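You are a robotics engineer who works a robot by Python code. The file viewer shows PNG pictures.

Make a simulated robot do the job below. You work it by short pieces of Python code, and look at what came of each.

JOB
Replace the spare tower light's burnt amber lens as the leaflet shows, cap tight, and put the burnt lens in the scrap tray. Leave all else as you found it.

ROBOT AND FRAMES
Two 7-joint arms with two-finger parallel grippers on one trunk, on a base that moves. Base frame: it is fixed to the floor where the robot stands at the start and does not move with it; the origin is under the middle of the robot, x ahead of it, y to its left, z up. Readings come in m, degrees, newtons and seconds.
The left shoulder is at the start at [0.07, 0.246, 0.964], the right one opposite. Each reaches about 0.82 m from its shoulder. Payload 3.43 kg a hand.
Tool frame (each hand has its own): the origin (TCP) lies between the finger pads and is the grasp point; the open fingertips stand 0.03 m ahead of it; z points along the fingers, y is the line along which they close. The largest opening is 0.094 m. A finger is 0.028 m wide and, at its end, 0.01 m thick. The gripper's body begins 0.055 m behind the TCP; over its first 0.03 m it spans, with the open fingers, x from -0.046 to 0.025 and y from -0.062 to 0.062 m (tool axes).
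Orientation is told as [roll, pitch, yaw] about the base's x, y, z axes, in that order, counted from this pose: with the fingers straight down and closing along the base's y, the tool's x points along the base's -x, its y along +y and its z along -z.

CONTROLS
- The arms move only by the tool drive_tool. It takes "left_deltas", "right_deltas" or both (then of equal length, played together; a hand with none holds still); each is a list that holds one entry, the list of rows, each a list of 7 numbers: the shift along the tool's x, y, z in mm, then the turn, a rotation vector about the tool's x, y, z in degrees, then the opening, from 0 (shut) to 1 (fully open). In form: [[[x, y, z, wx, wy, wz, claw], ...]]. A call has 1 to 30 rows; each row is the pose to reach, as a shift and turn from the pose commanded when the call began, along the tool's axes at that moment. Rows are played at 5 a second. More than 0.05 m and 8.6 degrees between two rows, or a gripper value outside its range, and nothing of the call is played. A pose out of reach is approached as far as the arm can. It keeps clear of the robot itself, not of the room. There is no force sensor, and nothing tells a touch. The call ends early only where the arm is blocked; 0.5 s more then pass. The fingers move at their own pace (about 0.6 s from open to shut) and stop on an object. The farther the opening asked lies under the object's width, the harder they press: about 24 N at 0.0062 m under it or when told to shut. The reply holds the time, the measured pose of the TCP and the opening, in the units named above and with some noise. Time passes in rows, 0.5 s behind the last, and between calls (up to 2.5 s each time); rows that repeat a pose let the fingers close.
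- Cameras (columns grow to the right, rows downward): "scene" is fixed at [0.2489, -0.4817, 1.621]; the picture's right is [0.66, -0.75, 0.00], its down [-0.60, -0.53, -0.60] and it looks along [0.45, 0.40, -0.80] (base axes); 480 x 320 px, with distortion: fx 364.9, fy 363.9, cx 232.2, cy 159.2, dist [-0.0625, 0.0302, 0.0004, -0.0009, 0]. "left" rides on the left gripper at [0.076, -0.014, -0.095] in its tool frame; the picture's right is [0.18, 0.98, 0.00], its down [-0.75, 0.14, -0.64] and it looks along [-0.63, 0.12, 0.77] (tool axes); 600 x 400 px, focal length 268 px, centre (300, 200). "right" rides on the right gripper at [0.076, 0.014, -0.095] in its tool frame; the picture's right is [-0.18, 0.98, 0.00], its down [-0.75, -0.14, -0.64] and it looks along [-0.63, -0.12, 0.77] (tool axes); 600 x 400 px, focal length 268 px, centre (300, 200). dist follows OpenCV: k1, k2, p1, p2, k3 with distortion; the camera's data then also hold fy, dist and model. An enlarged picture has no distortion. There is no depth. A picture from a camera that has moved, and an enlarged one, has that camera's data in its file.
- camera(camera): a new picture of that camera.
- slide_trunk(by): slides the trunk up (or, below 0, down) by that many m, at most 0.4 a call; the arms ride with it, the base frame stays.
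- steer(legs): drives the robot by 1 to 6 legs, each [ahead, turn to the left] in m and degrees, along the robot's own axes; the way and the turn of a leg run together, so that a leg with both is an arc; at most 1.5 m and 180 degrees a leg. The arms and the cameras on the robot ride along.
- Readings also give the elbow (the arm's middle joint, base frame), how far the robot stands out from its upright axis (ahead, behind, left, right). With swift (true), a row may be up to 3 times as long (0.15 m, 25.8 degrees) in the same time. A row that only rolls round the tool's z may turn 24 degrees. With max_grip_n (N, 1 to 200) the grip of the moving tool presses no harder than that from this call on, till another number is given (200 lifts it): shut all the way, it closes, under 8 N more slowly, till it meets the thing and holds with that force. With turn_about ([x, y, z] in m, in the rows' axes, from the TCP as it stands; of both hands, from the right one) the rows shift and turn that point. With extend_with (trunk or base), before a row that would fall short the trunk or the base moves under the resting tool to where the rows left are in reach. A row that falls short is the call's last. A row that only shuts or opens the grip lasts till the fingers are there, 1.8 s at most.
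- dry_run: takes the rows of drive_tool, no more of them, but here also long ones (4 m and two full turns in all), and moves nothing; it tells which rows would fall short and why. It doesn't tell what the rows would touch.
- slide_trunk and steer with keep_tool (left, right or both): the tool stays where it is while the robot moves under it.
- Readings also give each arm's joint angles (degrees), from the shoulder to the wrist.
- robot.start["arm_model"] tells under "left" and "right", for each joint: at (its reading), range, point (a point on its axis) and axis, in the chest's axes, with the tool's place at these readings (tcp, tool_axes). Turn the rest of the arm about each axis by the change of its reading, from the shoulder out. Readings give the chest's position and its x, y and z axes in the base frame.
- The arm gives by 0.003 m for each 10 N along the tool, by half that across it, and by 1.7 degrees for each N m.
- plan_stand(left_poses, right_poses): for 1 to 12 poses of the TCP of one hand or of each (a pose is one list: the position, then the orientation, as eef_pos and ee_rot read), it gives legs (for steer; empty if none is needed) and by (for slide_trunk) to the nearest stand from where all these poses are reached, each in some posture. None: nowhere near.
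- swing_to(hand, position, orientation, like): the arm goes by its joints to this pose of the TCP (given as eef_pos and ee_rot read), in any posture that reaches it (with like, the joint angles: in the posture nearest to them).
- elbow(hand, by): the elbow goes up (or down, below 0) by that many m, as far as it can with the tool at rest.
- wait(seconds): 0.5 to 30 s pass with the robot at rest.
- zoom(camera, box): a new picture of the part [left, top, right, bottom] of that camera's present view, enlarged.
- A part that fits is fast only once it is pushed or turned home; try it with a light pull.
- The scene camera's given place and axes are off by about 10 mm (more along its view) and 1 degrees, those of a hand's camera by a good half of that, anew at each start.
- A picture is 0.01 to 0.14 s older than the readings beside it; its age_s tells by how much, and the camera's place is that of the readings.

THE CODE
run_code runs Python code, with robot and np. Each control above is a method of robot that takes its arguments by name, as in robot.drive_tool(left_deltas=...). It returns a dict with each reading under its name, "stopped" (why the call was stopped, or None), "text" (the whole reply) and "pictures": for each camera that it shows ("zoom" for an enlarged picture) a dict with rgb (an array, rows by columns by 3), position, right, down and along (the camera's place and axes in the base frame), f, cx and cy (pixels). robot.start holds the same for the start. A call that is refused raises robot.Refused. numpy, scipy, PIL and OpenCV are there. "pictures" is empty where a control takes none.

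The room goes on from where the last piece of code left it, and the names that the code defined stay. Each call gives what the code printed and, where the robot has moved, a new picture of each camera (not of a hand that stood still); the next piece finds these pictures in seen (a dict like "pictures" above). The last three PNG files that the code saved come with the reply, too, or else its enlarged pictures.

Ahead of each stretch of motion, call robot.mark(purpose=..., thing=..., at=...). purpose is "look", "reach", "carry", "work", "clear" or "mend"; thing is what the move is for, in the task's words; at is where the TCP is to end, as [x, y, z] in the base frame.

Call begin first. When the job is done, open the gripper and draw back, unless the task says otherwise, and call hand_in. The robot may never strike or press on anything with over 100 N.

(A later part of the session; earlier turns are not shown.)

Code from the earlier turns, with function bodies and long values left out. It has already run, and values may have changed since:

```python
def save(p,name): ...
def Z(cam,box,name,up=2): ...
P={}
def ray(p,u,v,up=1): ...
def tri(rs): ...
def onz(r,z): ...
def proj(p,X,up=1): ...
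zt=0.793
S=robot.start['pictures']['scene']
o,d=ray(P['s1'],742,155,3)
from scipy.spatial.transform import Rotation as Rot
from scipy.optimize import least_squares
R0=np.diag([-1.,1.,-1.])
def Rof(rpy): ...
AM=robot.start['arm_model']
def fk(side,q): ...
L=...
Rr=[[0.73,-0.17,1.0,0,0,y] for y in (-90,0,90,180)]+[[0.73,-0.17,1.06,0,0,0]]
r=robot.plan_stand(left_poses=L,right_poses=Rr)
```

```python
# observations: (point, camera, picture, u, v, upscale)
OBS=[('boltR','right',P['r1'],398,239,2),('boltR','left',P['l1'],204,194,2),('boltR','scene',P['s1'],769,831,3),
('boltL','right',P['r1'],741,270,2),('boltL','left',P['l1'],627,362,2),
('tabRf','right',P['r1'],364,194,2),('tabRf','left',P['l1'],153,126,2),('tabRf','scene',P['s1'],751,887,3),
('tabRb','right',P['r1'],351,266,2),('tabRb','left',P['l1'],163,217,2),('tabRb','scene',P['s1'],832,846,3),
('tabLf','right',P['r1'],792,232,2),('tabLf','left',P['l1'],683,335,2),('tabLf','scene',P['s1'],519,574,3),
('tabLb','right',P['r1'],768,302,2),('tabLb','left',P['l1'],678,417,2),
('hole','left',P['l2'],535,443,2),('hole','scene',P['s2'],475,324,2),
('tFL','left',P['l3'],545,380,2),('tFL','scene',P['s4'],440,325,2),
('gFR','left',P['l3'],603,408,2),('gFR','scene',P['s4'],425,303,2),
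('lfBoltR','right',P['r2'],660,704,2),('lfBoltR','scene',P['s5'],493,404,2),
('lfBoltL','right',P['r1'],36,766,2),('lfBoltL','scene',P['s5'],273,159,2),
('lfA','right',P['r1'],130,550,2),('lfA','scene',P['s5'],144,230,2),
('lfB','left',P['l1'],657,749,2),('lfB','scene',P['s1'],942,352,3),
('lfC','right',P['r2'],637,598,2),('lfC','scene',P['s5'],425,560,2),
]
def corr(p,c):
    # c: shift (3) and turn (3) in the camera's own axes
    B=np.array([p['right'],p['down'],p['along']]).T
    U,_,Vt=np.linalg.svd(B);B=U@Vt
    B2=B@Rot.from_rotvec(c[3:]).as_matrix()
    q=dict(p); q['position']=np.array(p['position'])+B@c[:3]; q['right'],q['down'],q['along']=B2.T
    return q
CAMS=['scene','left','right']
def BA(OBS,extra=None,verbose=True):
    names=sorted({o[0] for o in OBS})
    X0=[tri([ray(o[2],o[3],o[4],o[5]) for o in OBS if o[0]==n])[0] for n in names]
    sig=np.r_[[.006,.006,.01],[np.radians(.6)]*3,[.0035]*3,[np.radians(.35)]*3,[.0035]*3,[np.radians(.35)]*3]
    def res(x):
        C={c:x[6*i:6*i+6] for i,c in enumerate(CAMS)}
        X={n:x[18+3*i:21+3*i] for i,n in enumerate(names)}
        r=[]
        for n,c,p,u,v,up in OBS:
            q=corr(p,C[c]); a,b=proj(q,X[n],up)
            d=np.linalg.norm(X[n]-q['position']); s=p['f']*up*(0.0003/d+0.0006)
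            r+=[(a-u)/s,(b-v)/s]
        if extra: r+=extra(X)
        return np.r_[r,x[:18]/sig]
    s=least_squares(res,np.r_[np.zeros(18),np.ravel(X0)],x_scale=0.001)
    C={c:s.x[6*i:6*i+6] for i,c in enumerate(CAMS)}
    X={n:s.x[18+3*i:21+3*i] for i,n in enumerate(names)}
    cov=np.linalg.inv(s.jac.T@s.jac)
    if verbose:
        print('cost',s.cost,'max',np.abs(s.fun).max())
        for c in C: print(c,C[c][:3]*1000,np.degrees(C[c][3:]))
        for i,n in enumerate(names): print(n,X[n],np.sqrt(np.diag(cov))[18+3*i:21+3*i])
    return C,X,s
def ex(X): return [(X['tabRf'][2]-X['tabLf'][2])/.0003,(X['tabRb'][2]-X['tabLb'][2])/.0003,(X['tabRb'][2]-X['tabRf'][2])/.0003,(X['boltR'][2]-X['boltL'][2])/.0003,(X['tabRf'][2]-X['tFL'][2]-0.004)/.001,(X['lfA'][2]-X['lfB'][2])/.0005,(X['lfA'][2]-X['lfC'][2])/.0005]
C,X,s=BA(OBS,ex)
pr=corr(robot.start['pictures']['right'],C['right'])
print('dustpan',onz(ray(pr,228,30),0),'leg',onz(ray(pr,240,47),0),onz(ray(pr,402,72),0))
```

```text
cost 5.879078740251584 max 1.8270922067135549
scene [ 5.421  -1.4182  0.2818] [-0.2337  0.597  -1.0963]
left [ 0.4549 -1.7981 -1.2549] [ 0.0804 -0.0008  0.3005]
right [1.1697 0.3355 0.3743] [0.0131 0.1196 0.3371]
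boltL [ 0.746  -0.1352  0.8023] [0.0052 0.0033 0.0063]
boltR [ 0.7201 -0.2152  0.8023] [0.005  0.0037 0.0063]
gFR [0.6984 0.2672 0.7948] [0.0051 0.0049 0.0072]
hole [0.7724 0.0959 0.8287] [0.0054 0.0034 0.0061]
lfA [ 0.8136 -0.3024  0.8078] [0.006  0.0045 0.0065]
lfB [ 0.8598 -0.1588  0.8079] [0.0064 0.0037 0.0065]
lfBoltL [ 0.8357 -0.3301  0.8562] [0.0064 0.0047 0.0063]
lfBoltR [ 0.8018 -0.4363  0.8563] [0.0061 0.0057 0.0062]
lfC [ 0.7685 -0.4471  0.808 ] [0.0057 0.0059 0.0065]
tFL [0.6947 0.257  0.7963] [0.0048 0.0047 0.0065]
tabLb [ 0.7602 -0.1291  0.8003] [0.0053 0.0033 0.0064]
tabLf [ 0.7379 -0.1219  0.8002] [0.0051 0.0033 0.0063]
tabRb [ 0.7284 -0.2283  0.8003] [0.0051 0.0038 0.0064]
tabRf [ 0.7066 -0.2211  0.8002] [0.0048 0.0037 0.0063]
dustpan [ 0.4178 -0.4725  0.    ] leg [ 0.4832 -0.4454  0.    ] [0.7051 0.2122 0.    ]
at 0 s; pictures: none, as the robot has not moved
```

```python
ax=(X['boltL']+X['boltR'])[:2]/2
ps=corr(P['s1'],C['scene'])
def cylhit(r,c,rad):
    o,d=r; a=d[:2]@d[:2]; b=2*(o[:2]-c)@d[:2]; cc=(o[:2]-c)@(o[:2]-c)-rad**2
    t=(-b-np.sqrt(b*b-4*a*cc))/(2*a); return o+t*d
def axdist(r,c):
    o,d=r; n=np.array([-d[1],d[0]]);n/=np.linalg.norm(n); return (c-o[:2])@n
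for uv in [(607,170),(883,170),(596,290),(857,340),(577,480),(826,520)]: print('silh',uv,axdist(ray(ps,*uv,3),ax))
for n,uv in dict(capedge=(730,268),capbot=(725,320),redbot=(712,418),ambbot=(700,512),grnbot=(690,601)).items(): print(n,cylhit(ray(ps,*uv,3),ax,0.026))
o,d=ray(ps,742,155,3); t=((ax-o[:2])@d[:2])/(d[:2]@d[:2]); print('cap top',o+t*d)
S2=corr(S,C['scene'])
for uv in [(205,190),(478,58),(730,388),(432,553)]: print('tray',onz(ray(corr(P['s3'],C['scene']),*uv,2),0.796+0.025))
# leaflet plane
n=np.cross(X['lfB']-X['lfC'],(X['lfBoltR']+X['lfBoltL'])/2-X['lfC']); n/=np.linalg.norm(n); print('leaf n',n)
for uv in [(317,33),(443,139)]:
    o,d=ray(S2,*uv); print('leaf top',o+d*((X['lfC']-o)@n)/(d@n))
def ik(side,pos,R,q0,w=0.0005):
    lo,hi=np.array(AM[side]['range']).T
    def f(q):
        p,Rq,_=fk(side,q)
        return np.r_[p-pos,0.2*Rot.from_matrix(Rq@R.T).as_rotvec(),w*np.radians(q-q0)]
    s=least_squares(f,np.clip(q0,lo+1.1,hi-1.1),bounds=(lo+1,hi-1))
    return s.x,np.linalg.norm(s.fun[:6])
def tochest(st,pos,rpy):
    x,y,h,z=st; Rz=Rot.from_euler('z',h,degrees=True).as_matrix()
    return Rz.T@(np.array(pos)-[x,y,z]),Rz.T@Rof(rpy)
for st in [(0.235,-0.04,-19,1.08),(0.26,-0.05,-22,1.08),(0.26,-0.05,-22,1.14)]:
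    print(st)
    q=np.array(AM['left']['at'])
    for nm,pos,y in [('tw hi',[.733,-.175,1.06],-45),('tw lo',[.733,-.175,.94],-45),('tray',[.675,-.34,.845],-60),('new',[.772,.096,.845],-20),('park',[.68,-.04,.845],-45)]:
        q,e=ik('left',*tochest(st,pos,[0,0,y]),q); print('  L',nm,q.round(0),round(e,4))
    q=np.array(AM['right']['at'])
    q,e=ik('right',*tochest(st,[.733,-.175,1.0],[0,0,-19]),q); print('  R',q.round(0),round(e,4))
```

```text
silh (607, 170) -0.028600284099985995
silh (883, 170) 0.026678304806086545
silh (596, 290) -0.028348112230722478
silh (857, 340) 0.027679683713325992
silh (577, 480) -0.02826249737344194
silh (826, 520) 0.028099745041660046
capedge [ 0.7107 -0.1885  0.9925]
capbot [ 0.711  -0.1889  0.9764]
redbot [ 0.7111 -0.189   0.9445]
ambbot [ 0.7112 -0.1893  0.912 ]
grnbot [ 0.7116 -0.1898  0.8795]
cap top [ 0.7321 -0.1737  0.9975]
tray [ 0.6309 -0.2735  0.821 ]
tray [ 0.7601 -0.32    0.821 ]
tray [ 0.703  -0.4786  0.821 ]
tray [ 0.5712 -0.4304  0.821 ]
leaf n [ 0.8199 -0.2598 -0.5102]
leaf top [ 1.0362 -0.0958  1.0593]
leaf top [ 0.9093 -0.4975  1.0599]
(0.235, -0.04, -19, 1.08)
  L tw hi [148.  -2.  34.  79.  10. -88.  35.] 0.0
  L tw lo [140.  -5.  31.  87.  -0. -68.  30.] 0.0
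  L tray [107. -22.  50.  50. -22. -81.  40.] 0.0
  L new [145.  28.   6. 112. -30. -47.  35.] 0.0
  L park [142.  13.  25. 119. -33. -43.  36.] 0.0
  R [132.  -3.  50.  73.  -9. -88.  77.] 0.0
(0.26, -0.05, -22, 1.08)
  L tw hi [153.   5.  37.  90.   4. -85.  40.] 0.0
  L tw lo [144.   3.  33.  97.  -8. -64.  36.] 0.0
  L tray [120. -22.  39.  65. -10. -68.  35.] 0.0
  L new [152.  19.  -6. 121. -18. -36.  20.] 0.0
  L park [151.   5.  17. 128. -19. -32.  22.] 0.0
  R [135.  -5.  52.  76.  -8. -86.  77.] 0.0
(0.26, -0.05, -22, 1.14)
  L tw hi [149.   5.  35.  95.  -3. -75.  38.] 0.0
  L tw lo [138.   0.  31.  98. -13. -55.  35.] 0.0
  L tray [109. -22.  40.  62. -21. -65.  38.] 0.0
  L new [141.  22.  -4. 118. -29. -28.  26.] 0.0
  L park [140.   3.  15. 125. -32. -23.  29.] 0.0
  R [130.  -6.  50.  79. -15. -77.  76.] 0.0
at 0 s; pictures: none, as the robot has not moved
```

```python
robot.mark(purpose='reach',thing='tower light cap',at=[0.733,-0.175,1.012])
r=robot.slide_trunk(by=0.11); print(r['text'])
r=robot.steer(legs=[[0.26,-24]]); print(r['text'])
```

```text
time_s: 2.0
left_eef_pos: [0.5666, 0.204, 1.2549]
left_ee_rot: [0.1, 0.0, 0.1]
left_gripper_width: 0.0941
left_joint angles: [139.9, 0.9, 20.7, 25.9, 50.3, -154.5, 74.5]
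left_elbow: [0.2758, 0.2403, 1.2744]
right_eef_pos: [0.3821, -0.1874, 1.26]
right_ee_rot: [0.1, 0.1, 0.1]
right_gripper_width: 0.0941
right_joint angles: [169.6, 31.3, 49.0, 87.4, 22.6, -137.6, 92.8]
right_elbow: [0.1356, -0.3777, 1.3239]
trunk travel left (down, up): [-0.654, 0.186]
robot x, y, heading: [-0.0, 0.002, -0.2]
stands out: [0.621, 0.272, 0.309, 0.458]
chest position: [-0.0, 0.0006, 1.0722]
chest axes: [[1.0, 0.0, -0.0005], [0.0, 1.0, 0.0], [0.0005, 0.0, 1.0]]
time_s: 4.7
left_eef_pos: [0.8464, -0.102, 1.2556]
left_ee_rot: [-0.1, -0.1, -24.5]
left_gripper_width: 0.0941
left_joint angles: [139.7, 0.9, 20.7, 25.3, 50.7, -155.2, 74.9]
left_elbow: [0.5975, 0.0482, 1.2773]
right_eef_pos: [0.516, -0.3807, 1.2618]
right_ee_rot: [0.1, 0.0, -24.4]
right_gripper_width: 0.0941
right_joint angles: [169.7, 31.1, 48.9, 87.2, 22.8, -137.7, 92.8]
right_elbow: [0.2147, -0.4501, 1.3265]
trunk travel left (down, up): [-0.653, 0.187]
robot x, y, heading: [0.2498, -0.0536, -24.4]
stands out: [0.621, 0.272, 0.309, 0.457]
chest position: [0.245, -0.0527, 1.0725]
chest axes: [[0.9103, -0.414, -0.0005], [0.414, 0.9103, 0.0002], [0.0004, -0.0004, 1.0]]
at 5 s; pictures: scene, right, left
```

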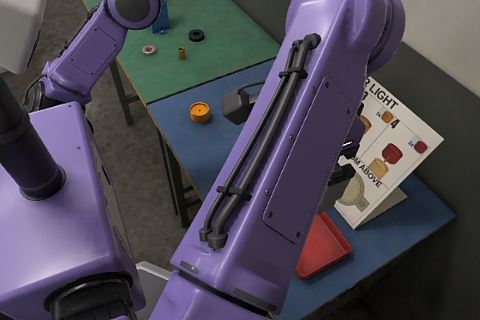

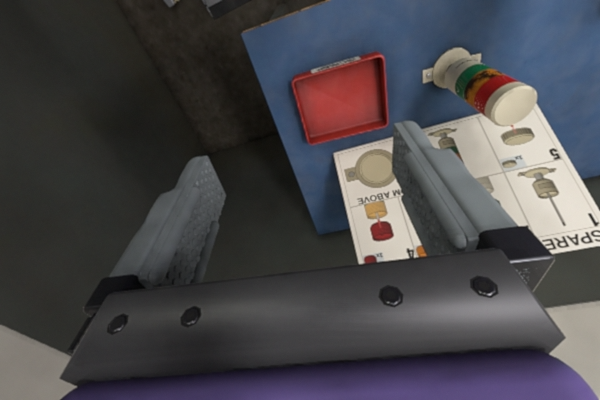

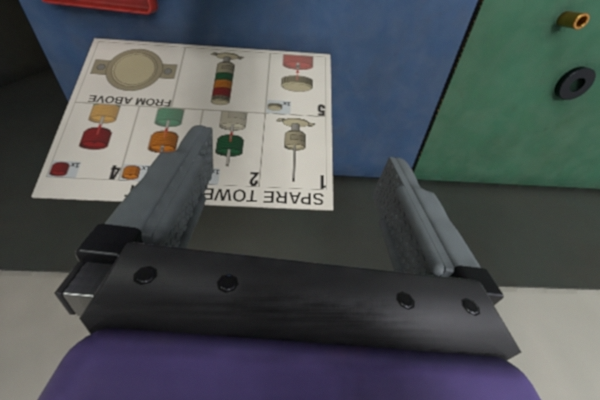

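```python
P['r3']=Z('right',[410,35,550,135],'a.png')
P['l5']=Z('left',[60,25,350,215],'b.png')
P['r4']=Z('right',[235,15,415,205],'c.png')
for i in range(4):
    r=robot.camera(camera='left'); print({k:r[k] for k in r if 'eef' in k or 'ee_rot' in k}, r['pictures']['left']['position'])
print(r['text'])
print(P['r3']['position'],P['r4']['position'],P['l5']['position'])
```

```text
{} [ 0.7718 -0.083   1.3502]
{} [ 0.7718 -0.083   1.3502]
{} [ 0.7718 -0.083   1.3502]
{} [ 0.7718 -0.083   1.3502]
taken
[ 0.4522 -0.338   1.3568] [ 0.4522 -0.338   1.3568] [ 0.7718 -0.083   1.3502]
at 5 s; pictures: a.png, b.png, c.png
```

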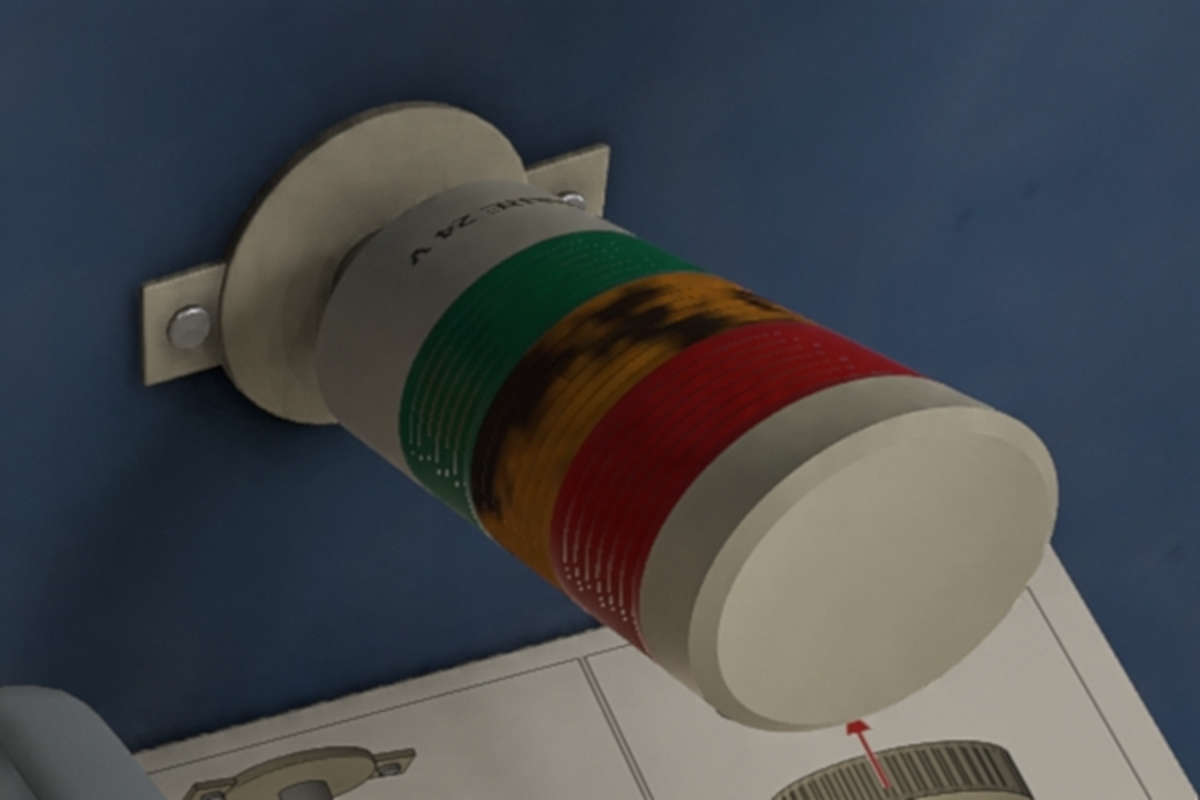

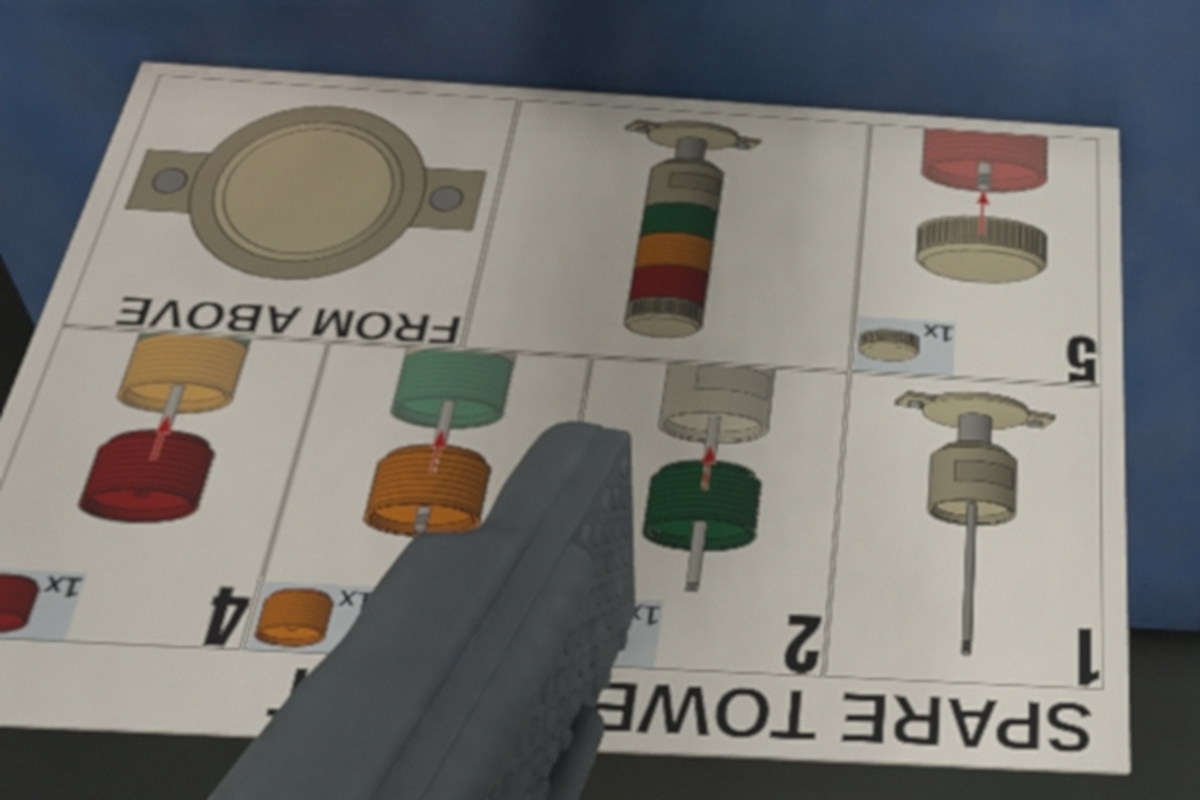

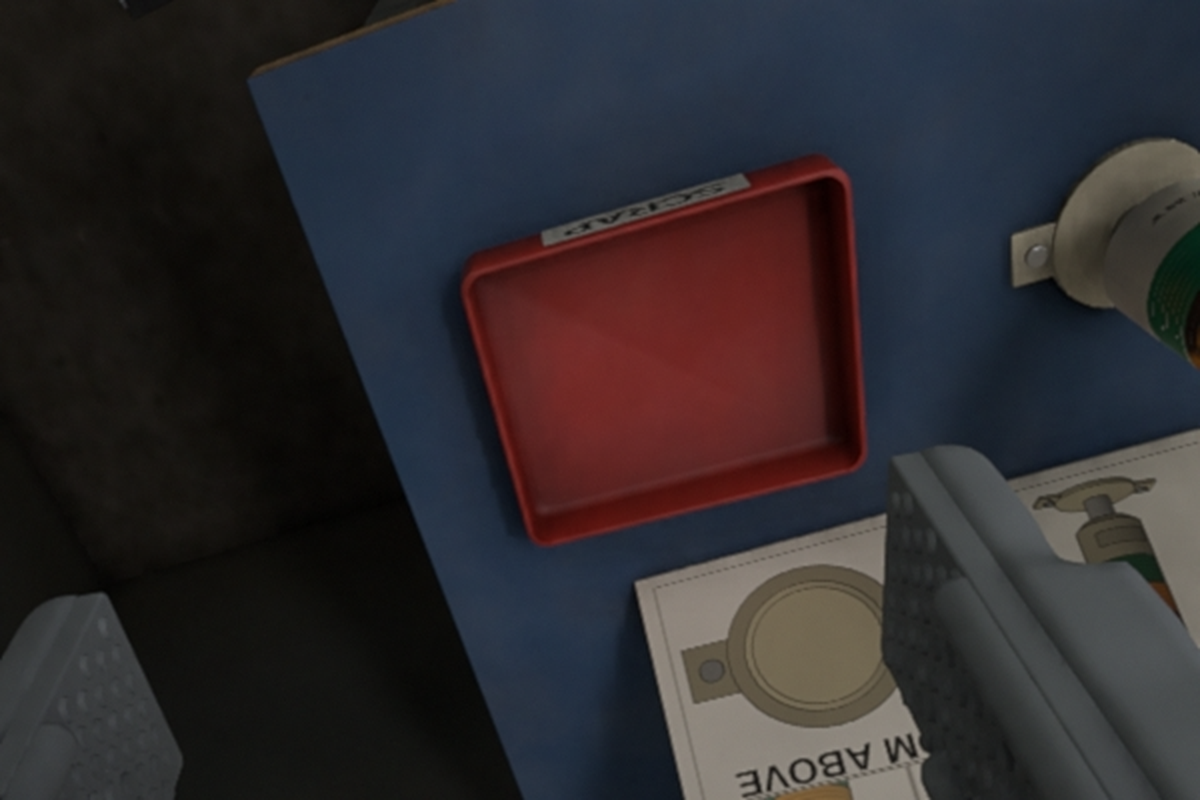

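```python
OBS+=[('boltR','right',P['r3'],188,328,2),('tabRf','right',P['r3'],143,288,2),('tabRb','right',P['r3'],145,385,2),('tabLf','right',P['r3'],609,148,2),
('lfB','right',P['r3'],583,657,2),('lfBoltR','right',P['r4'],712,670,2),('lfC','right',P['r4'],654,588,2),
('lfBoltR','left',P['l5'],169,181,2),('lfBoltL','left',P['l5'],446,199,2),('lfA','left',P['l5'],518,100,2),('lfB','left',P['l5'],869,125,2),('lfC','left',P['l5'],161,75,2),
('tFR','right',P['r4'],248,80,2),('tFR','right',P['r2'],316,79,2)]
C,X,s=BA(OBS,ex)
ax=(X['boltL']+X['boltR'])[:2]/2; print('axis',ax)
p3=corr(P['r3'],C['right']); o,d=ray(p3,880,575,2); t=((ax-o[:2])@d[:2])/(d[:2]@d[:2]); print('cap top',o+t*d)
last=dict(left_eef_pos=[0.8464,-0.102,1.2556],left_ee_rot=[-0.1,-0.1,-24.5],right_eef_pos=[0.516,-0.3807,1.2618],right_ee_rot=[0.1,0.0,-24.4])
CMD={h:[np.array(last[h+'_eef_pos']),Rof(last[h+'_ee_rot']),1.0] for h in ('left','right')}
def rows_for(h,poses):
    p0,Rc,_=CMD[h]; out=[]
    for p,R,g in poses:
        out.append([*(Rc.T@(np.array(p)-p0)*1000),*np.degrees(Rot.from_matrix(Rc.T@R).as_rotvec()),float(g)])
    return [[[float(v) for v in r] for r in out]]
def ease(n):
    t=np.arange(1,n+1)/n
    return 0.5*t+0.5*(3*t*t-2*t**3)
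def bez(pts,t):
    pts=[np.array(p,float) for p in pts]
    while len(pts)>1: pts=[a*(1-t)+b*t for a,b in zip(pts,pts[1:])]
    return pts[0]
def seg(start,ctrl,R1,g1,n):
    p0,Ra,g0=start; rv=Rot.from_matrix(Ra.T@R1).as_rotvec()
    return [[bez([p0]+list(ctrl),t),Ra@Rot.from_rotvec(rv*t).as_matrix(),g0+(g1-g0)*t] for t in ease(n)]
def steps(h,poses):
    q=[CMD[h]]+poses
    return max(np.linalg.norm(b[0]-a[0]) for a,b in zip(q,q[1:])),max(np.degrees(Rot.from_matrix(a[1].T@b[1]).magnitude()) for a,b in zip(q,q[1:]))
def go(left=None,right=None,dry=False,**kw):
    global last
    a={}; ps={}
    n=max(len(x) for x in (left,right) if x)
    for h,p in (('left',left),('right',right)):
        if p:
            p=list(p)+[p[-1]]*(n-len(p)); ps[h]=p; a[h+'_deltas']=rows_for(h,p)
    if dry:
        print({h:steps(h,ps[h]) for h in ps}); r=robot.dry_run(**a); print(r['text']); return r
    r=robot.drive_tool(**a,**kw); last=r
    for h in ps:
        CMD[h]=[np.array(ps[h][-1][0],float),ps[h][-1][1],ps[h][-1][2]]
        print(h,'cmd',CMD[h][0],'got',r[h+'_eef_pos'],r[h+'_ee_rot'],'w',r[h+'_gripper_width'],'q',r[h+'_joint angles'])
    print('t',r['time_s'],'stopped',r['stopped'],'chest',r['chest position'])
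    return r
Lp=seg(CMD['left'],[[0.78,0.0,1.22],[0.70,0.035,1.15]],Rof([0,0,-55]),1,9)
Rp=seg(CMD['right'],[[0.66,-0.26,1.2],[ax[0],ax[1],1.075]],Rof([0,0,-100]),1,13)
go(Lp,Rp,dry=True)
```

```text
cost 21.63984975906558 max 2.0759527287885065
scene [ 7.9373  1.6201 -0.3401] [-0.1433  0.5449 -1.1689]
left [-0.2129 -0.8609 -0.964 ] [ 0.2959 -0.0176  0.1898]
right [-1.3221 -0.5687 -0.6454] [-0.0296  0.1595  0.2021]
boltL [ 0.7464 -0.1369  0.8013] [0.003  0.0027 0.0032]
boltR [ 0.7208 -0.2175  0.8013] [0.0028 0.0025 0.0032]
gFR [0.6982 0.2662 0.7934] [0.0037 0.0038 0.0041]
hole [0.7728 0.0947 0.8274] [0.0035 0.0032 0.0033]
lfA [ 0.8142 -0.3045  0.8069] [0.0031 0.0026 0.0033]
lfB [ 0.8603 -0.1601  0.8073] [0.0033 0.0029 0.0033]
lfBoltL [ 0.8358 -0.3319  0.8559] [0.0031 0.0025 0.0032]
lfBoltR [ 0.8021 -0.4387  0.8555] [0.003  0.0024 0.0033]
lfC [ 0.7689 -0.4488  0.8067] [0.0029 0.0023 0.0033]
tFL [0.6945 0.2558 0.7952] [0.0035 0.0037 0.0033]
tFR [ 0.4592 -0.4684  0.7967] [0.002  0.0016 0.0037]
tabLb [ 0.7605 -0.1308  0.7994] [0.0031 0.0027 0.0032]
tabLf [ 0.7387 -0.1239  0.7991] [0.003  0.0027 0.0032]
tabRb [ 0.7289 -0.2304  0.7994] [0.0029 0.0025 0.0032]
tabRf [ 0.7069 -0.2233  0.7992] [0.0028 0.0024 0.0032]
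axis [ 0.7336 -0.1772]
cap top [ 0.7332 -0.1766  0.9972]
{'left': (np.float64(0.031396273848656606), np.float64(4.225683834089483)), 'right': (np.float64(0.033911488791851026), np.float64(7.260633531674066))}
every row is in reach
at 5 s; pictures: scene
```

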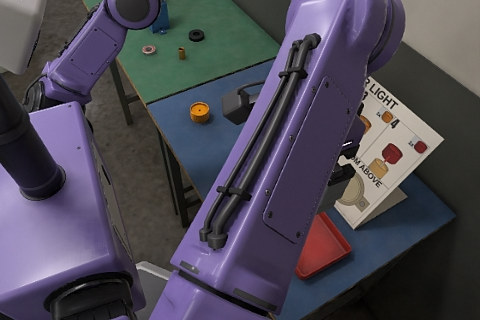

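```python
robot.mark(purpose='reach',thing='tower light cap',at=[0.7335,-0.177,1.012])
r=go(Lp,Rp); print(r['text'])
P['r5']=Z('right',[220,20,400,200],'a.png')
```

```text
left cmd [0.7   0.035 1.15 ] got [0.7005, 0.0348, 1.1505] [0.3, 0.0, -54.8] w 0.0941 q [169.8, 54.6, 44.1, 110.1, -0.3, -127.7, 57.5]
right cmd [ 0.7336 -0.1772  1.075 ] got [0.7319, -0.1761, 1.0732] [-0.1, -0.3, -99.8] w 0.0941 q [140.5, -14.5, 47.1, 59.0, 11.5, -101.1, 154.5]
t 8.6 stopped None chest [0.2449, -0.0523, 1.0726]
time_s: 8.6
left_eef_pos: [0.7005, 0.0348, 1.1505]
left_ee_rot: [0.3, 0.0, -54.8]
left_gripper_width: 0.0941
left_joint angles: [169.8, 54.6, 44.1, 110.1, -0.3, -127.7, 57.5]
left_elbow: [0.5537, 0.3251, 1.2479]
right_eef_pos: [0.7319, -0.1761, 1.0732]
right_ee_rot: [-0.1, -0.3, -99.8]
right_gripper_width: 0.0941
right_joint angles: [140.5, -14.5, 47.1, 59.0, 11.5, -101.1, 154.5]
right_elbow: [0.4197, -0.2991, 1.272]
left joints allow a turn about the tool's z of: [270.0, -110.0]
right joints allow a turn about the tool's z of: [0.0, -360.0]
trunk travel left (down, up): [-0.653, 0.187]
robot x, y, heading: [0.2498, -0.0536, -24.4]
stands out: [0.557, 0.272, 0.55, 0.312]
chest position: [0.2449, -0.0523, 1.0726]
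chest axes: [[0.9103, -0.414, -0.0002], [0.414, 0.9103, -0.0001], [0.0002, 0.0, 1.0]]
at 9 s; pictures: scene, right, left, a.png
```

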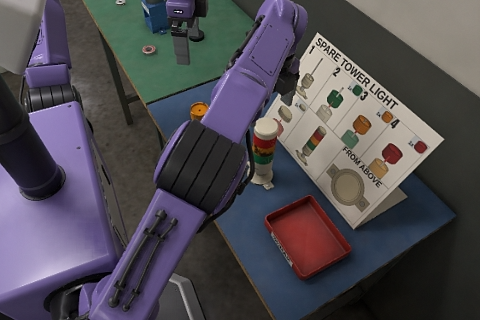

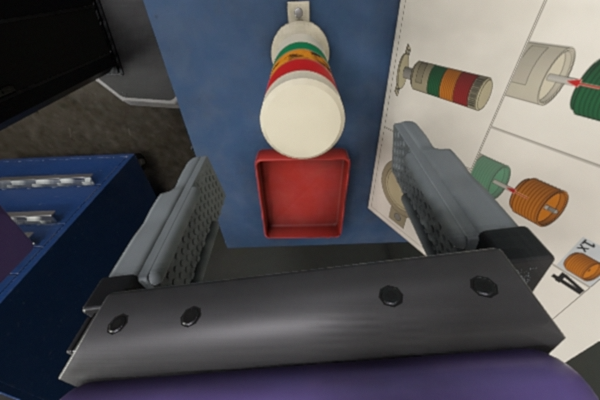

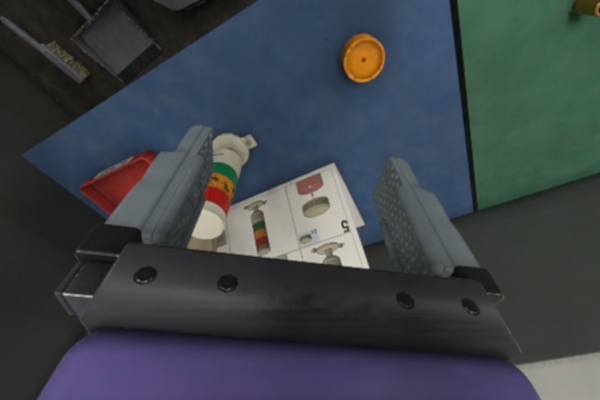

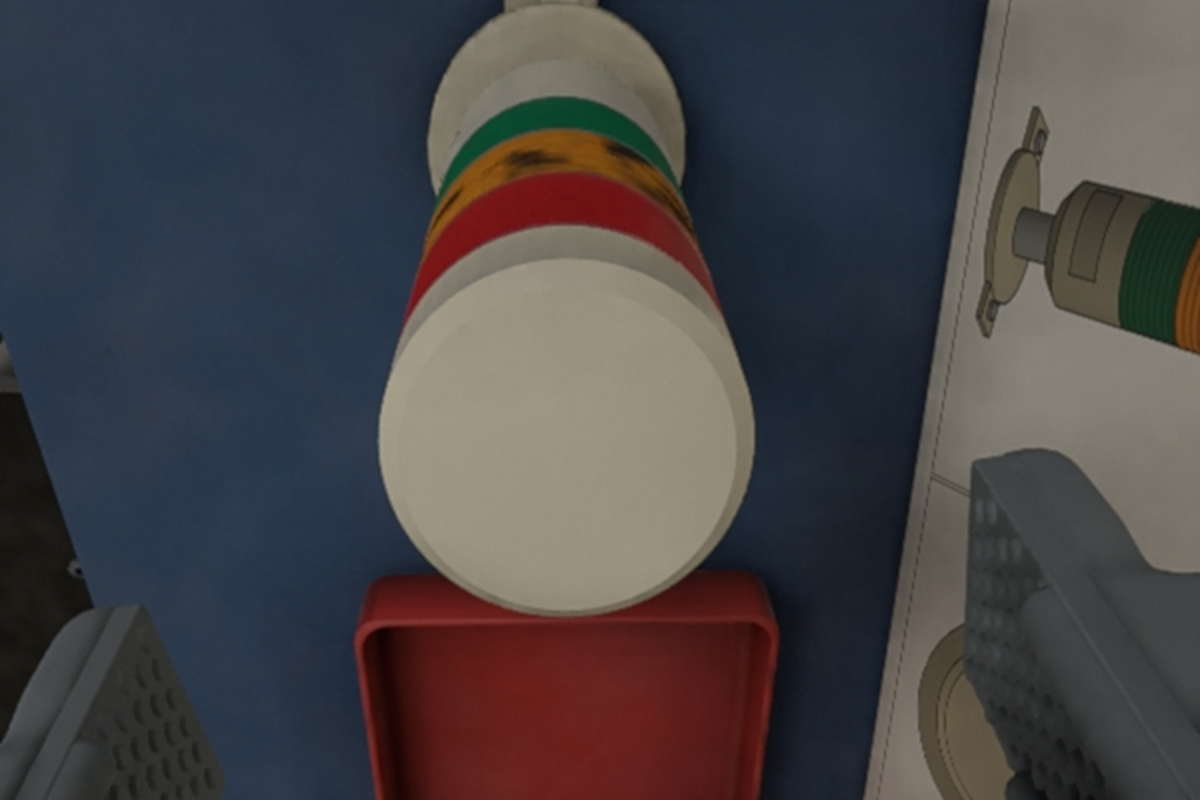

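```python
P['r6']=Z('right',[255,0,345,60],'a.png')
P['l6']=Z('left',[325,25,405,90],'b.png')
P['l7']=Z('left',[185,120,345,240],'c.png')
P['r7']=robot.zoom(camera='right',box=[360,0,520,230])['pictures']['zoom']
P['s6']=robot.zoom(camera='scene',box=[235,108,295,195])['pictures']['zoom']
```

```text
at 9 s; pictures: a.png, b.png, c.png
```

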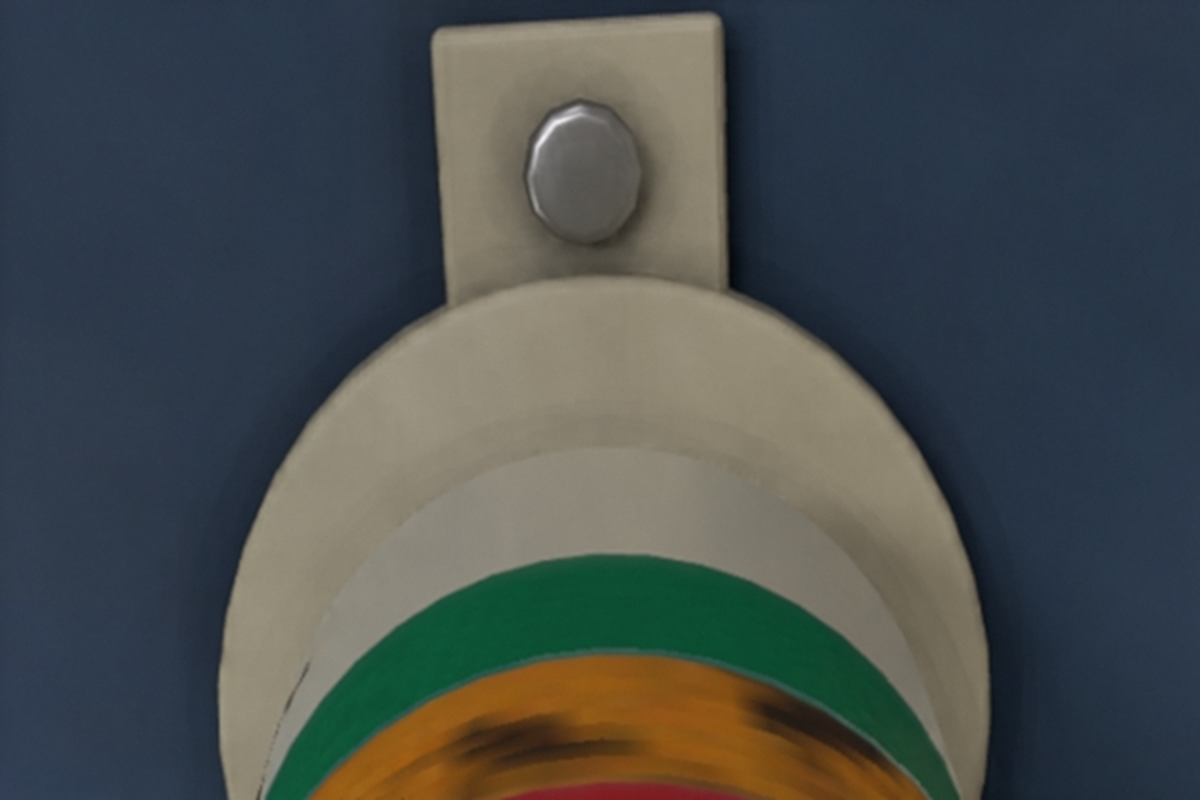

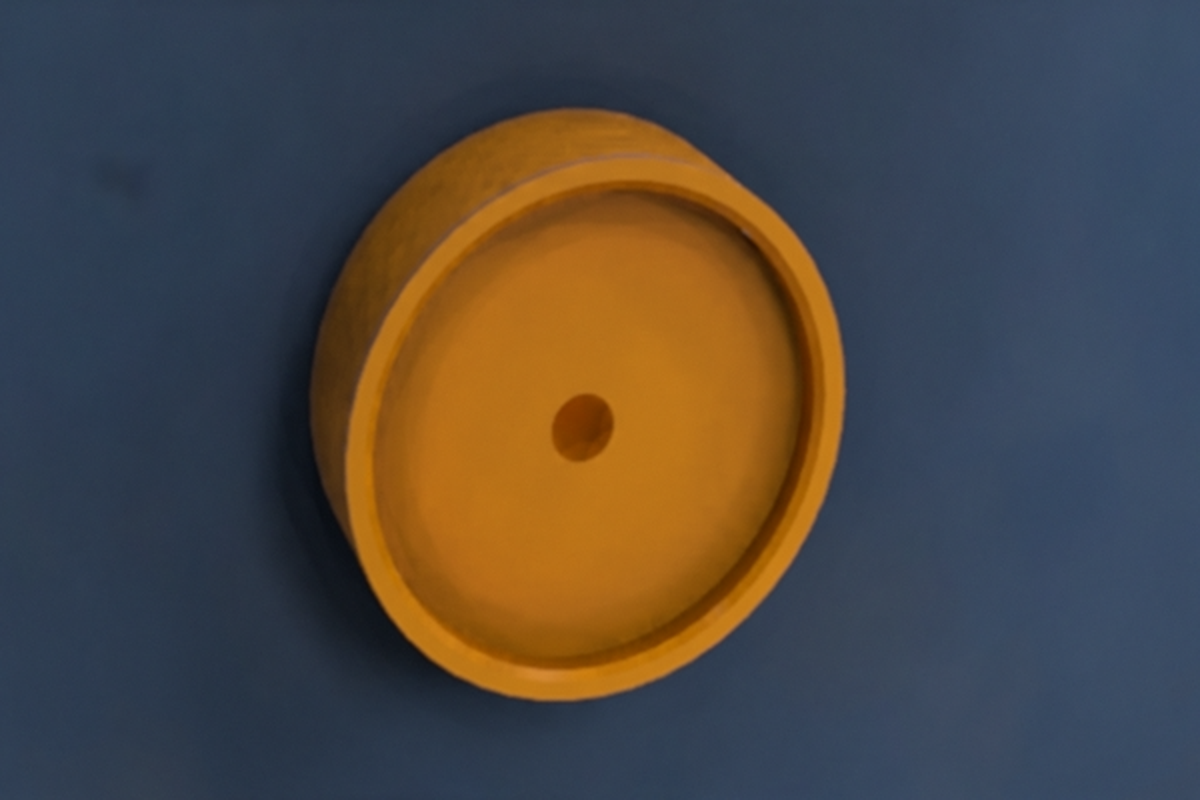

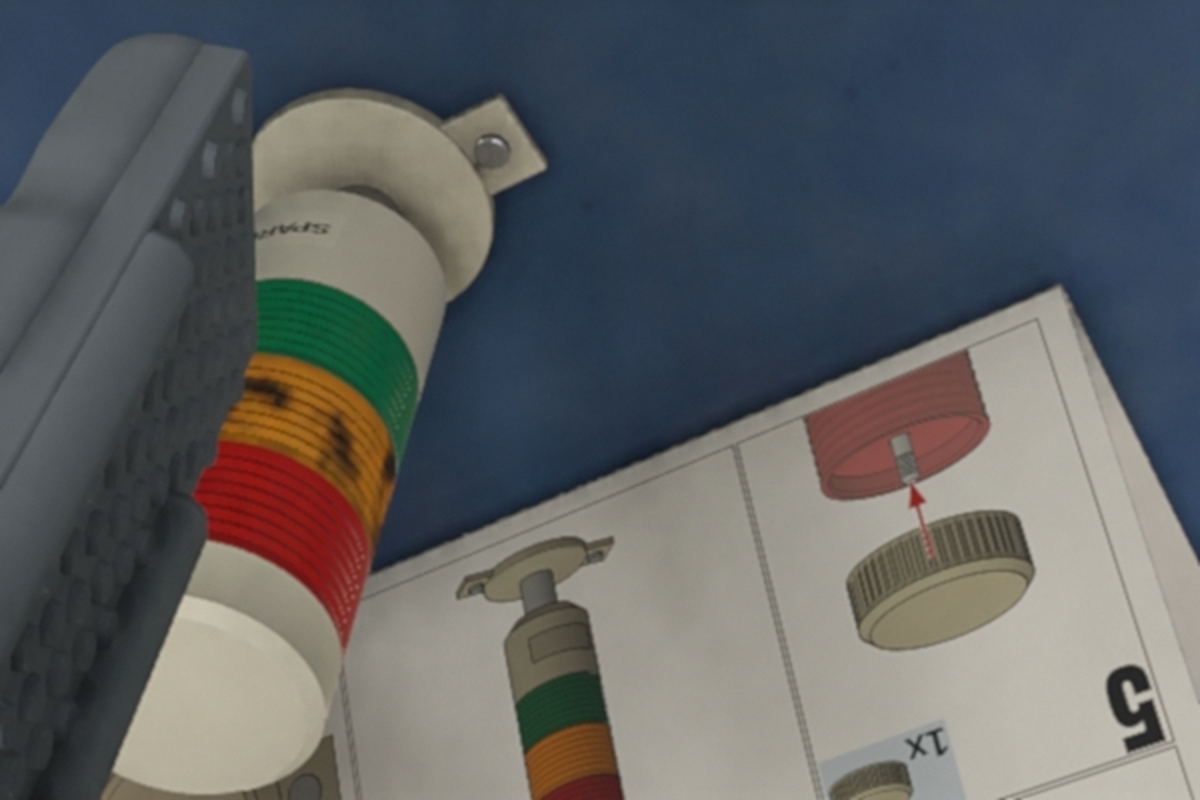

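```python
OBS+=[('boltL','right',P['r6'],584,176,2),('tabLf','right',P['r6'],431,33,2),('tabLb','right',P['r6'],722,18,2),
('boltL','left',P['l7'],492,152,2),('tabLf','left',P['l7'],503,99,2),('tabLb','left',P['l7'],547,167,2),('lfB','left',P['l7'],735,447,2),
('hole','left',P['l6'],583,427,2),('lfB','right',P['r5'],1009,0,2)][:-1]
OBS+=[('lfA','right',P['r5'],932,476,2)]
def dn(pts,up): return (np.array(pts,float)+.5)/up-.5
CIR=[('capO','right',P['r5'],dn([(566,258),(379,440),(755,435),(570,615),(430,315),(700,310)],2)[:4]),
('capI','right',P['r5'],dn([(398,440),(737,440),(570,610)],2)),
('capB','right',P['r5'],dn([(563,224),(450,265),(680,267)],2)),
('redB','right',P['r5'],dn([(561,172)],2)),('ambB','right',P['r5'],dn([(559,129)],2)),('grnB','right',P['r5'],dn([(558,96)],2)),
('capO','right',P['r3'],dn([(1058,495),(690,640),(810,730),(950,406)],2)),
('capB','right',P['r3'],dn([(639,610),(890,376),(720,455)],2)),('redB','right',P['r3'],dn([(551,535),(780,321)],2)),
('ambB','right',P['r3'],dn([(470,480),(685,271)],2)),('grnB','right',P['r3'],dn([(400,420),(600,231)],2)),
('capO','scene',P['s1'],dn([(607,170),(883,170),(745,269)],3)),('capB','scene',P['s1'],dn([(740,321)],3)),('redB','scene',P['s1'],dn([(725,419)],3)),('ambB','scene',P['s1'],dn([(712,513)],3)),('grnB','scene',P['s1'],dn([(700,602)],3)),
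('grnB','left',P['l7'],dn([(295,279),(417,385)],2)),('ambB','left',P['l7'],dn([(270,353)],2)),('redB','left',P['l7'],dn([(235,441)],2)),
('newO','left',P['l6'],dn([(630,156),(845,390),(560,701),(346,480)],2)),('newO','scene',P['s2'],dn([(356,306),(595,306),(475,221),(475,391)],2))]
CP=dict(capO=[.994,.028],capI=[.997,.025],capB=[.976,.028],redB=[.944,.028],ambB=[.912,.028],grnB=[.88,.028],newO=[.833,.028])
def rays(p,uv):
    x=(uv[:,0]-p['cx'])/p['f']; y=(uv[:,1]-p['cy'])/p['f']
    return p['along'][None]+x[:,None]*p['right'][None]+y[:,None]*p['down'][None]
def circ_res(q,uv,c,z,r):
    # metric miss of each ray from the circle, across the line of sight
    D=rays(q,uv); o=q['position']; H=o+D*((z-o[2])/D[:,2])[:,None]
    v=H[:,:2]-c; rr=np.linalg.norm(v,axis=1); n=np.c_[v/rr[:,None],np.zeros(len(v))]
    tg=np.c_[-n[:,1],n[:,0],n[:,2]]; m=np.cross(tg,D); m/=np.linalg.norm(m,axis=1)[:,None]
    return (rr-r)*np.abs((m*n).sum(1)),np.linalg.norm(H-o,axis=1)
def key(c,p): return (c,)+tuple(np.round(p['position'],4))
def BA2(OBS,CIR,verbose=True):
    names=sorted({o[0] for o in OBS}); cn=sorted({c[0] for c in CIR})
    st=sorted({key(o[1],o[2]) for o in OBS+CIR if o[1]!='scene'})
    sig=np.r_[[.006,.006,.01],[np.radians(.6)]*3,[.0035]*3,[np.radians(.35)]*3,[.0035]*3,[np.radians(.35)]*3]
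    ssig=np.r_[[.0005]*3,[np.radians(.08)]*3]
    x0=np.r_[np.ravel([C[c] for c in CAMS]),np.zeros(6*len(st)),np.ravel([X[n] if n in X else tri([ray(o[2],o[3],o[4],o[5]) for o in OBS if o[0]==n])[0] for n in names]),np.ravel([CP[n] for n in cn])]
    i1=18+6*len(st); i2=i1+3*len(names)
    def unpack(x):
        return ({c:x[6*i:6*i+6] for i,c in enumerate(CAMS)},{k:x[18+6*i:24+6*i] for i,k in enumerate(st)},{n:x[i1+3*i:i1+3*i+3] for i,n in enumerate(names)},{n:x[i2+2*i:i2+2*i+2] for i,n in enumerate(cn)})
    def res(x):
        Cc,Sx,Xx,Cx=unpack(x); r=[]; cache={}
        def cp(c,p):
            k=key(c,p)
            if k not in cache: cache[k]=corr(p,Cc[c]+Sx.get(k,0))
            q=dict(cache[k]); q['f'],q['cx'],q['cy']=p['f'],p['cx'],p['cy']; return q
        for n,c,p,u,v,up in OBS:
            q=cp(c,p); a,b=proj(q,Xx[n],up); d=np.linalg.norm(Xx[n]-q['position']); s=p['f']*up*(0.0003/d+0.0005)
            r+=[(a-u)/s,(b-v)/s]
        a0=(Xx['boltL']+Xx['boltR'])[:2]/2
        for n,c,p,uv in CIR:
            e,d=circ_res(cp(c,p),uv,Xx['hole'][:2] if n.startswith('new') else a0,*Cx[n])
            r+=list(e/(0.0001+0.0005*d)/max(1,np.sqrt(len(uv)/6)))
        r+=ex(Xx)
        r+=[(Cx[n][1]-Cx['redB'][1])/.0002 for n in cn if n in('ambB','grnB','newO','capB','capO','redT','ambT','grnT')]
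        return np.r_[r,x[:18]/sig,x[18:i1]/np.tile(ssig,len(st))]
    s=least_squares(res,x0,x_scale=0.001,loss='soft_l1',max_nfev=15)
    Cc,Sx,Xx,Cx=unpack(s.x); sd=np.sqrt(np.diag(np.linalg.inv(s.jac.T@s.jac))); Cs,_,Xs,Cxs=unpack(sd)
    if verbose:
        print('cost',s.cost,'max',np.abs(s.fun).max(),len(s.fun))
        for c in Cc: print(c,Cc[c][:3]*1000,np.degrees(Cc[c][3:]),'sd',(Cs[c][:3]*1000).round(1))
        for k in Sx: print(k[0],np.array(k[1:]),(Sx[k][:3]*1000).round(1),np.degrees(Sx[k][3:]).round(2))
        for n in names:
            if n[:2] not in('lf','ta'): print(n,Xx[n],Xs[n])
        for n in cn: print(n,Cx[n],Cxs[n])
        print('axis',(Xx['boltL']+Xx['boltR'])[:2]/2)
    return Cc,Sx,Xx,Cx
C,SX,X,cp_=BA2(OBS,CIR); CP.update(cp_)
```

```text
cost 21.25412149797221 max 2.373319002817857 221
scene [14.2399 -0.2034  0.4414] [-0.2022  0.1602 -1.0766] sd [2.7 2.9 3. ]
left [ 0.2353  0.2862 -3.1049] [0.3255 0.15   0.2487] sd [1.6 2.3 2.7]
right [-0.5374 -1.6486  1.4276] [-0.075   0.2291  0.2038] sd [1.  2.  2.3]
left [0.4893 0.1904 1.241 ] [-0.  -0.   0.2] [-0.03  0.04  0.04]
left [0.645  0.0899 1.2455] [-0.  -0.1 -0.2] [ 0.08 -0.02 -0.  ]
left [ 0.7718 -0.083   1.3502] [ 0.1  0.1 -0.1] [-0.02 -0.01 -0.02]
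right [ 0.3042 -0.1726  1.2443] [-0.1  0.2 -0.1] [-0.05 -0.03  0.07]
right [ 0.4522 -0.338   1.3568] [ 0.1 -0.3  0. ] [ 0.01  0.06 -0.07]
right [ 0.7588 -0.1039  1.1675] [0.1 0.  0.1] [ 0.03 -0.01  0.01]
boltL [ 0.7471 -0.136   0.8006] [0.0009 0.0009 0.0032]
boltR [ 0.7212 -0.2164  0.8006] [0.0008 0.0009 0.0032]
gFR [0.6987 0.269  0.7928] [0.0019 0.0018 0.0039]
hole [0.7736 0.0961 0.8268] [0.0013 0.0013 0.0034]
tFL [0.695  0.2586 0.7945] [0.0016 0.0017 0.0033]
tFR [ 0.4608 -0.4676  0.7945] [0.001  0.0013 0.0037]
ambB [0.913  0.0281] [0.003  0.0002]
capB [0.9777 0.0282] [0.003  0.0002]
capI [0.9971 0.0252] [0.003  0.0002]
capO [0.9939 0.0281] [0.0029 0.0001]
grnB [0.8816 0.0281] [0.0031 0.0002]
newO [0.8333 0.0282] [0.0034 0.0002]
redB [0.9458 0.0281] [0.003  0.0002]
axis [ 0.7342 -0.1762]
at 9 s; pictures: none, as the robot has not moved
```

```python
P['rf']=Z('right',[165,105,435,235],'a.png',3)
P['lf']=Z('left',[160,105,430,235],'b.png',3)
def toolcam(h,p,r=None):
    r=r or last; pos=np.array(r[h+'_eef_pos']); R=Rof(r[h+'_ee_rot'])
    q=dict(p); q['position']=R.T@(p['position']-pos)
    for k in('right','down','along'): q[k]=R.T@p[k]
    return q
for h,k in(('right','rf'),('left','lf')):
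    q=toolcam(h,P[k]); print(h,q['position'],q['right'],q['along'])
    q=corr(q,C[h])
    for x in(.014,-.014):
        for y in(-.047,.047): print(x,y,np.round(proj(q,[x,y,.03],3)))
```

```text
right [ 0.0752  0.0141 -0.0947] [-0.1844  0.9828 -0.0013] [-0.6303 -0.1171  0.7675]
0.014 -0.047 [274. 501.]
0.014 0.047 [1502.  286.]
-0.014 -0.047 [403. 774.]
-0.014 0.047 [1493.  605.]
left [ 0.077  -0.0131 -0.0951] [0.1837 0.9829 0.0015] [-0.6312  0.1169  0.7667]
0.014 -0.047 [331. 311.]
0.014 0.047 [1510.  508.]
-0.014 -0.047 [341. 617.]
-0.014 0.047 [1392.  771.]
at 9 s; pictures: a.png, b.png
```

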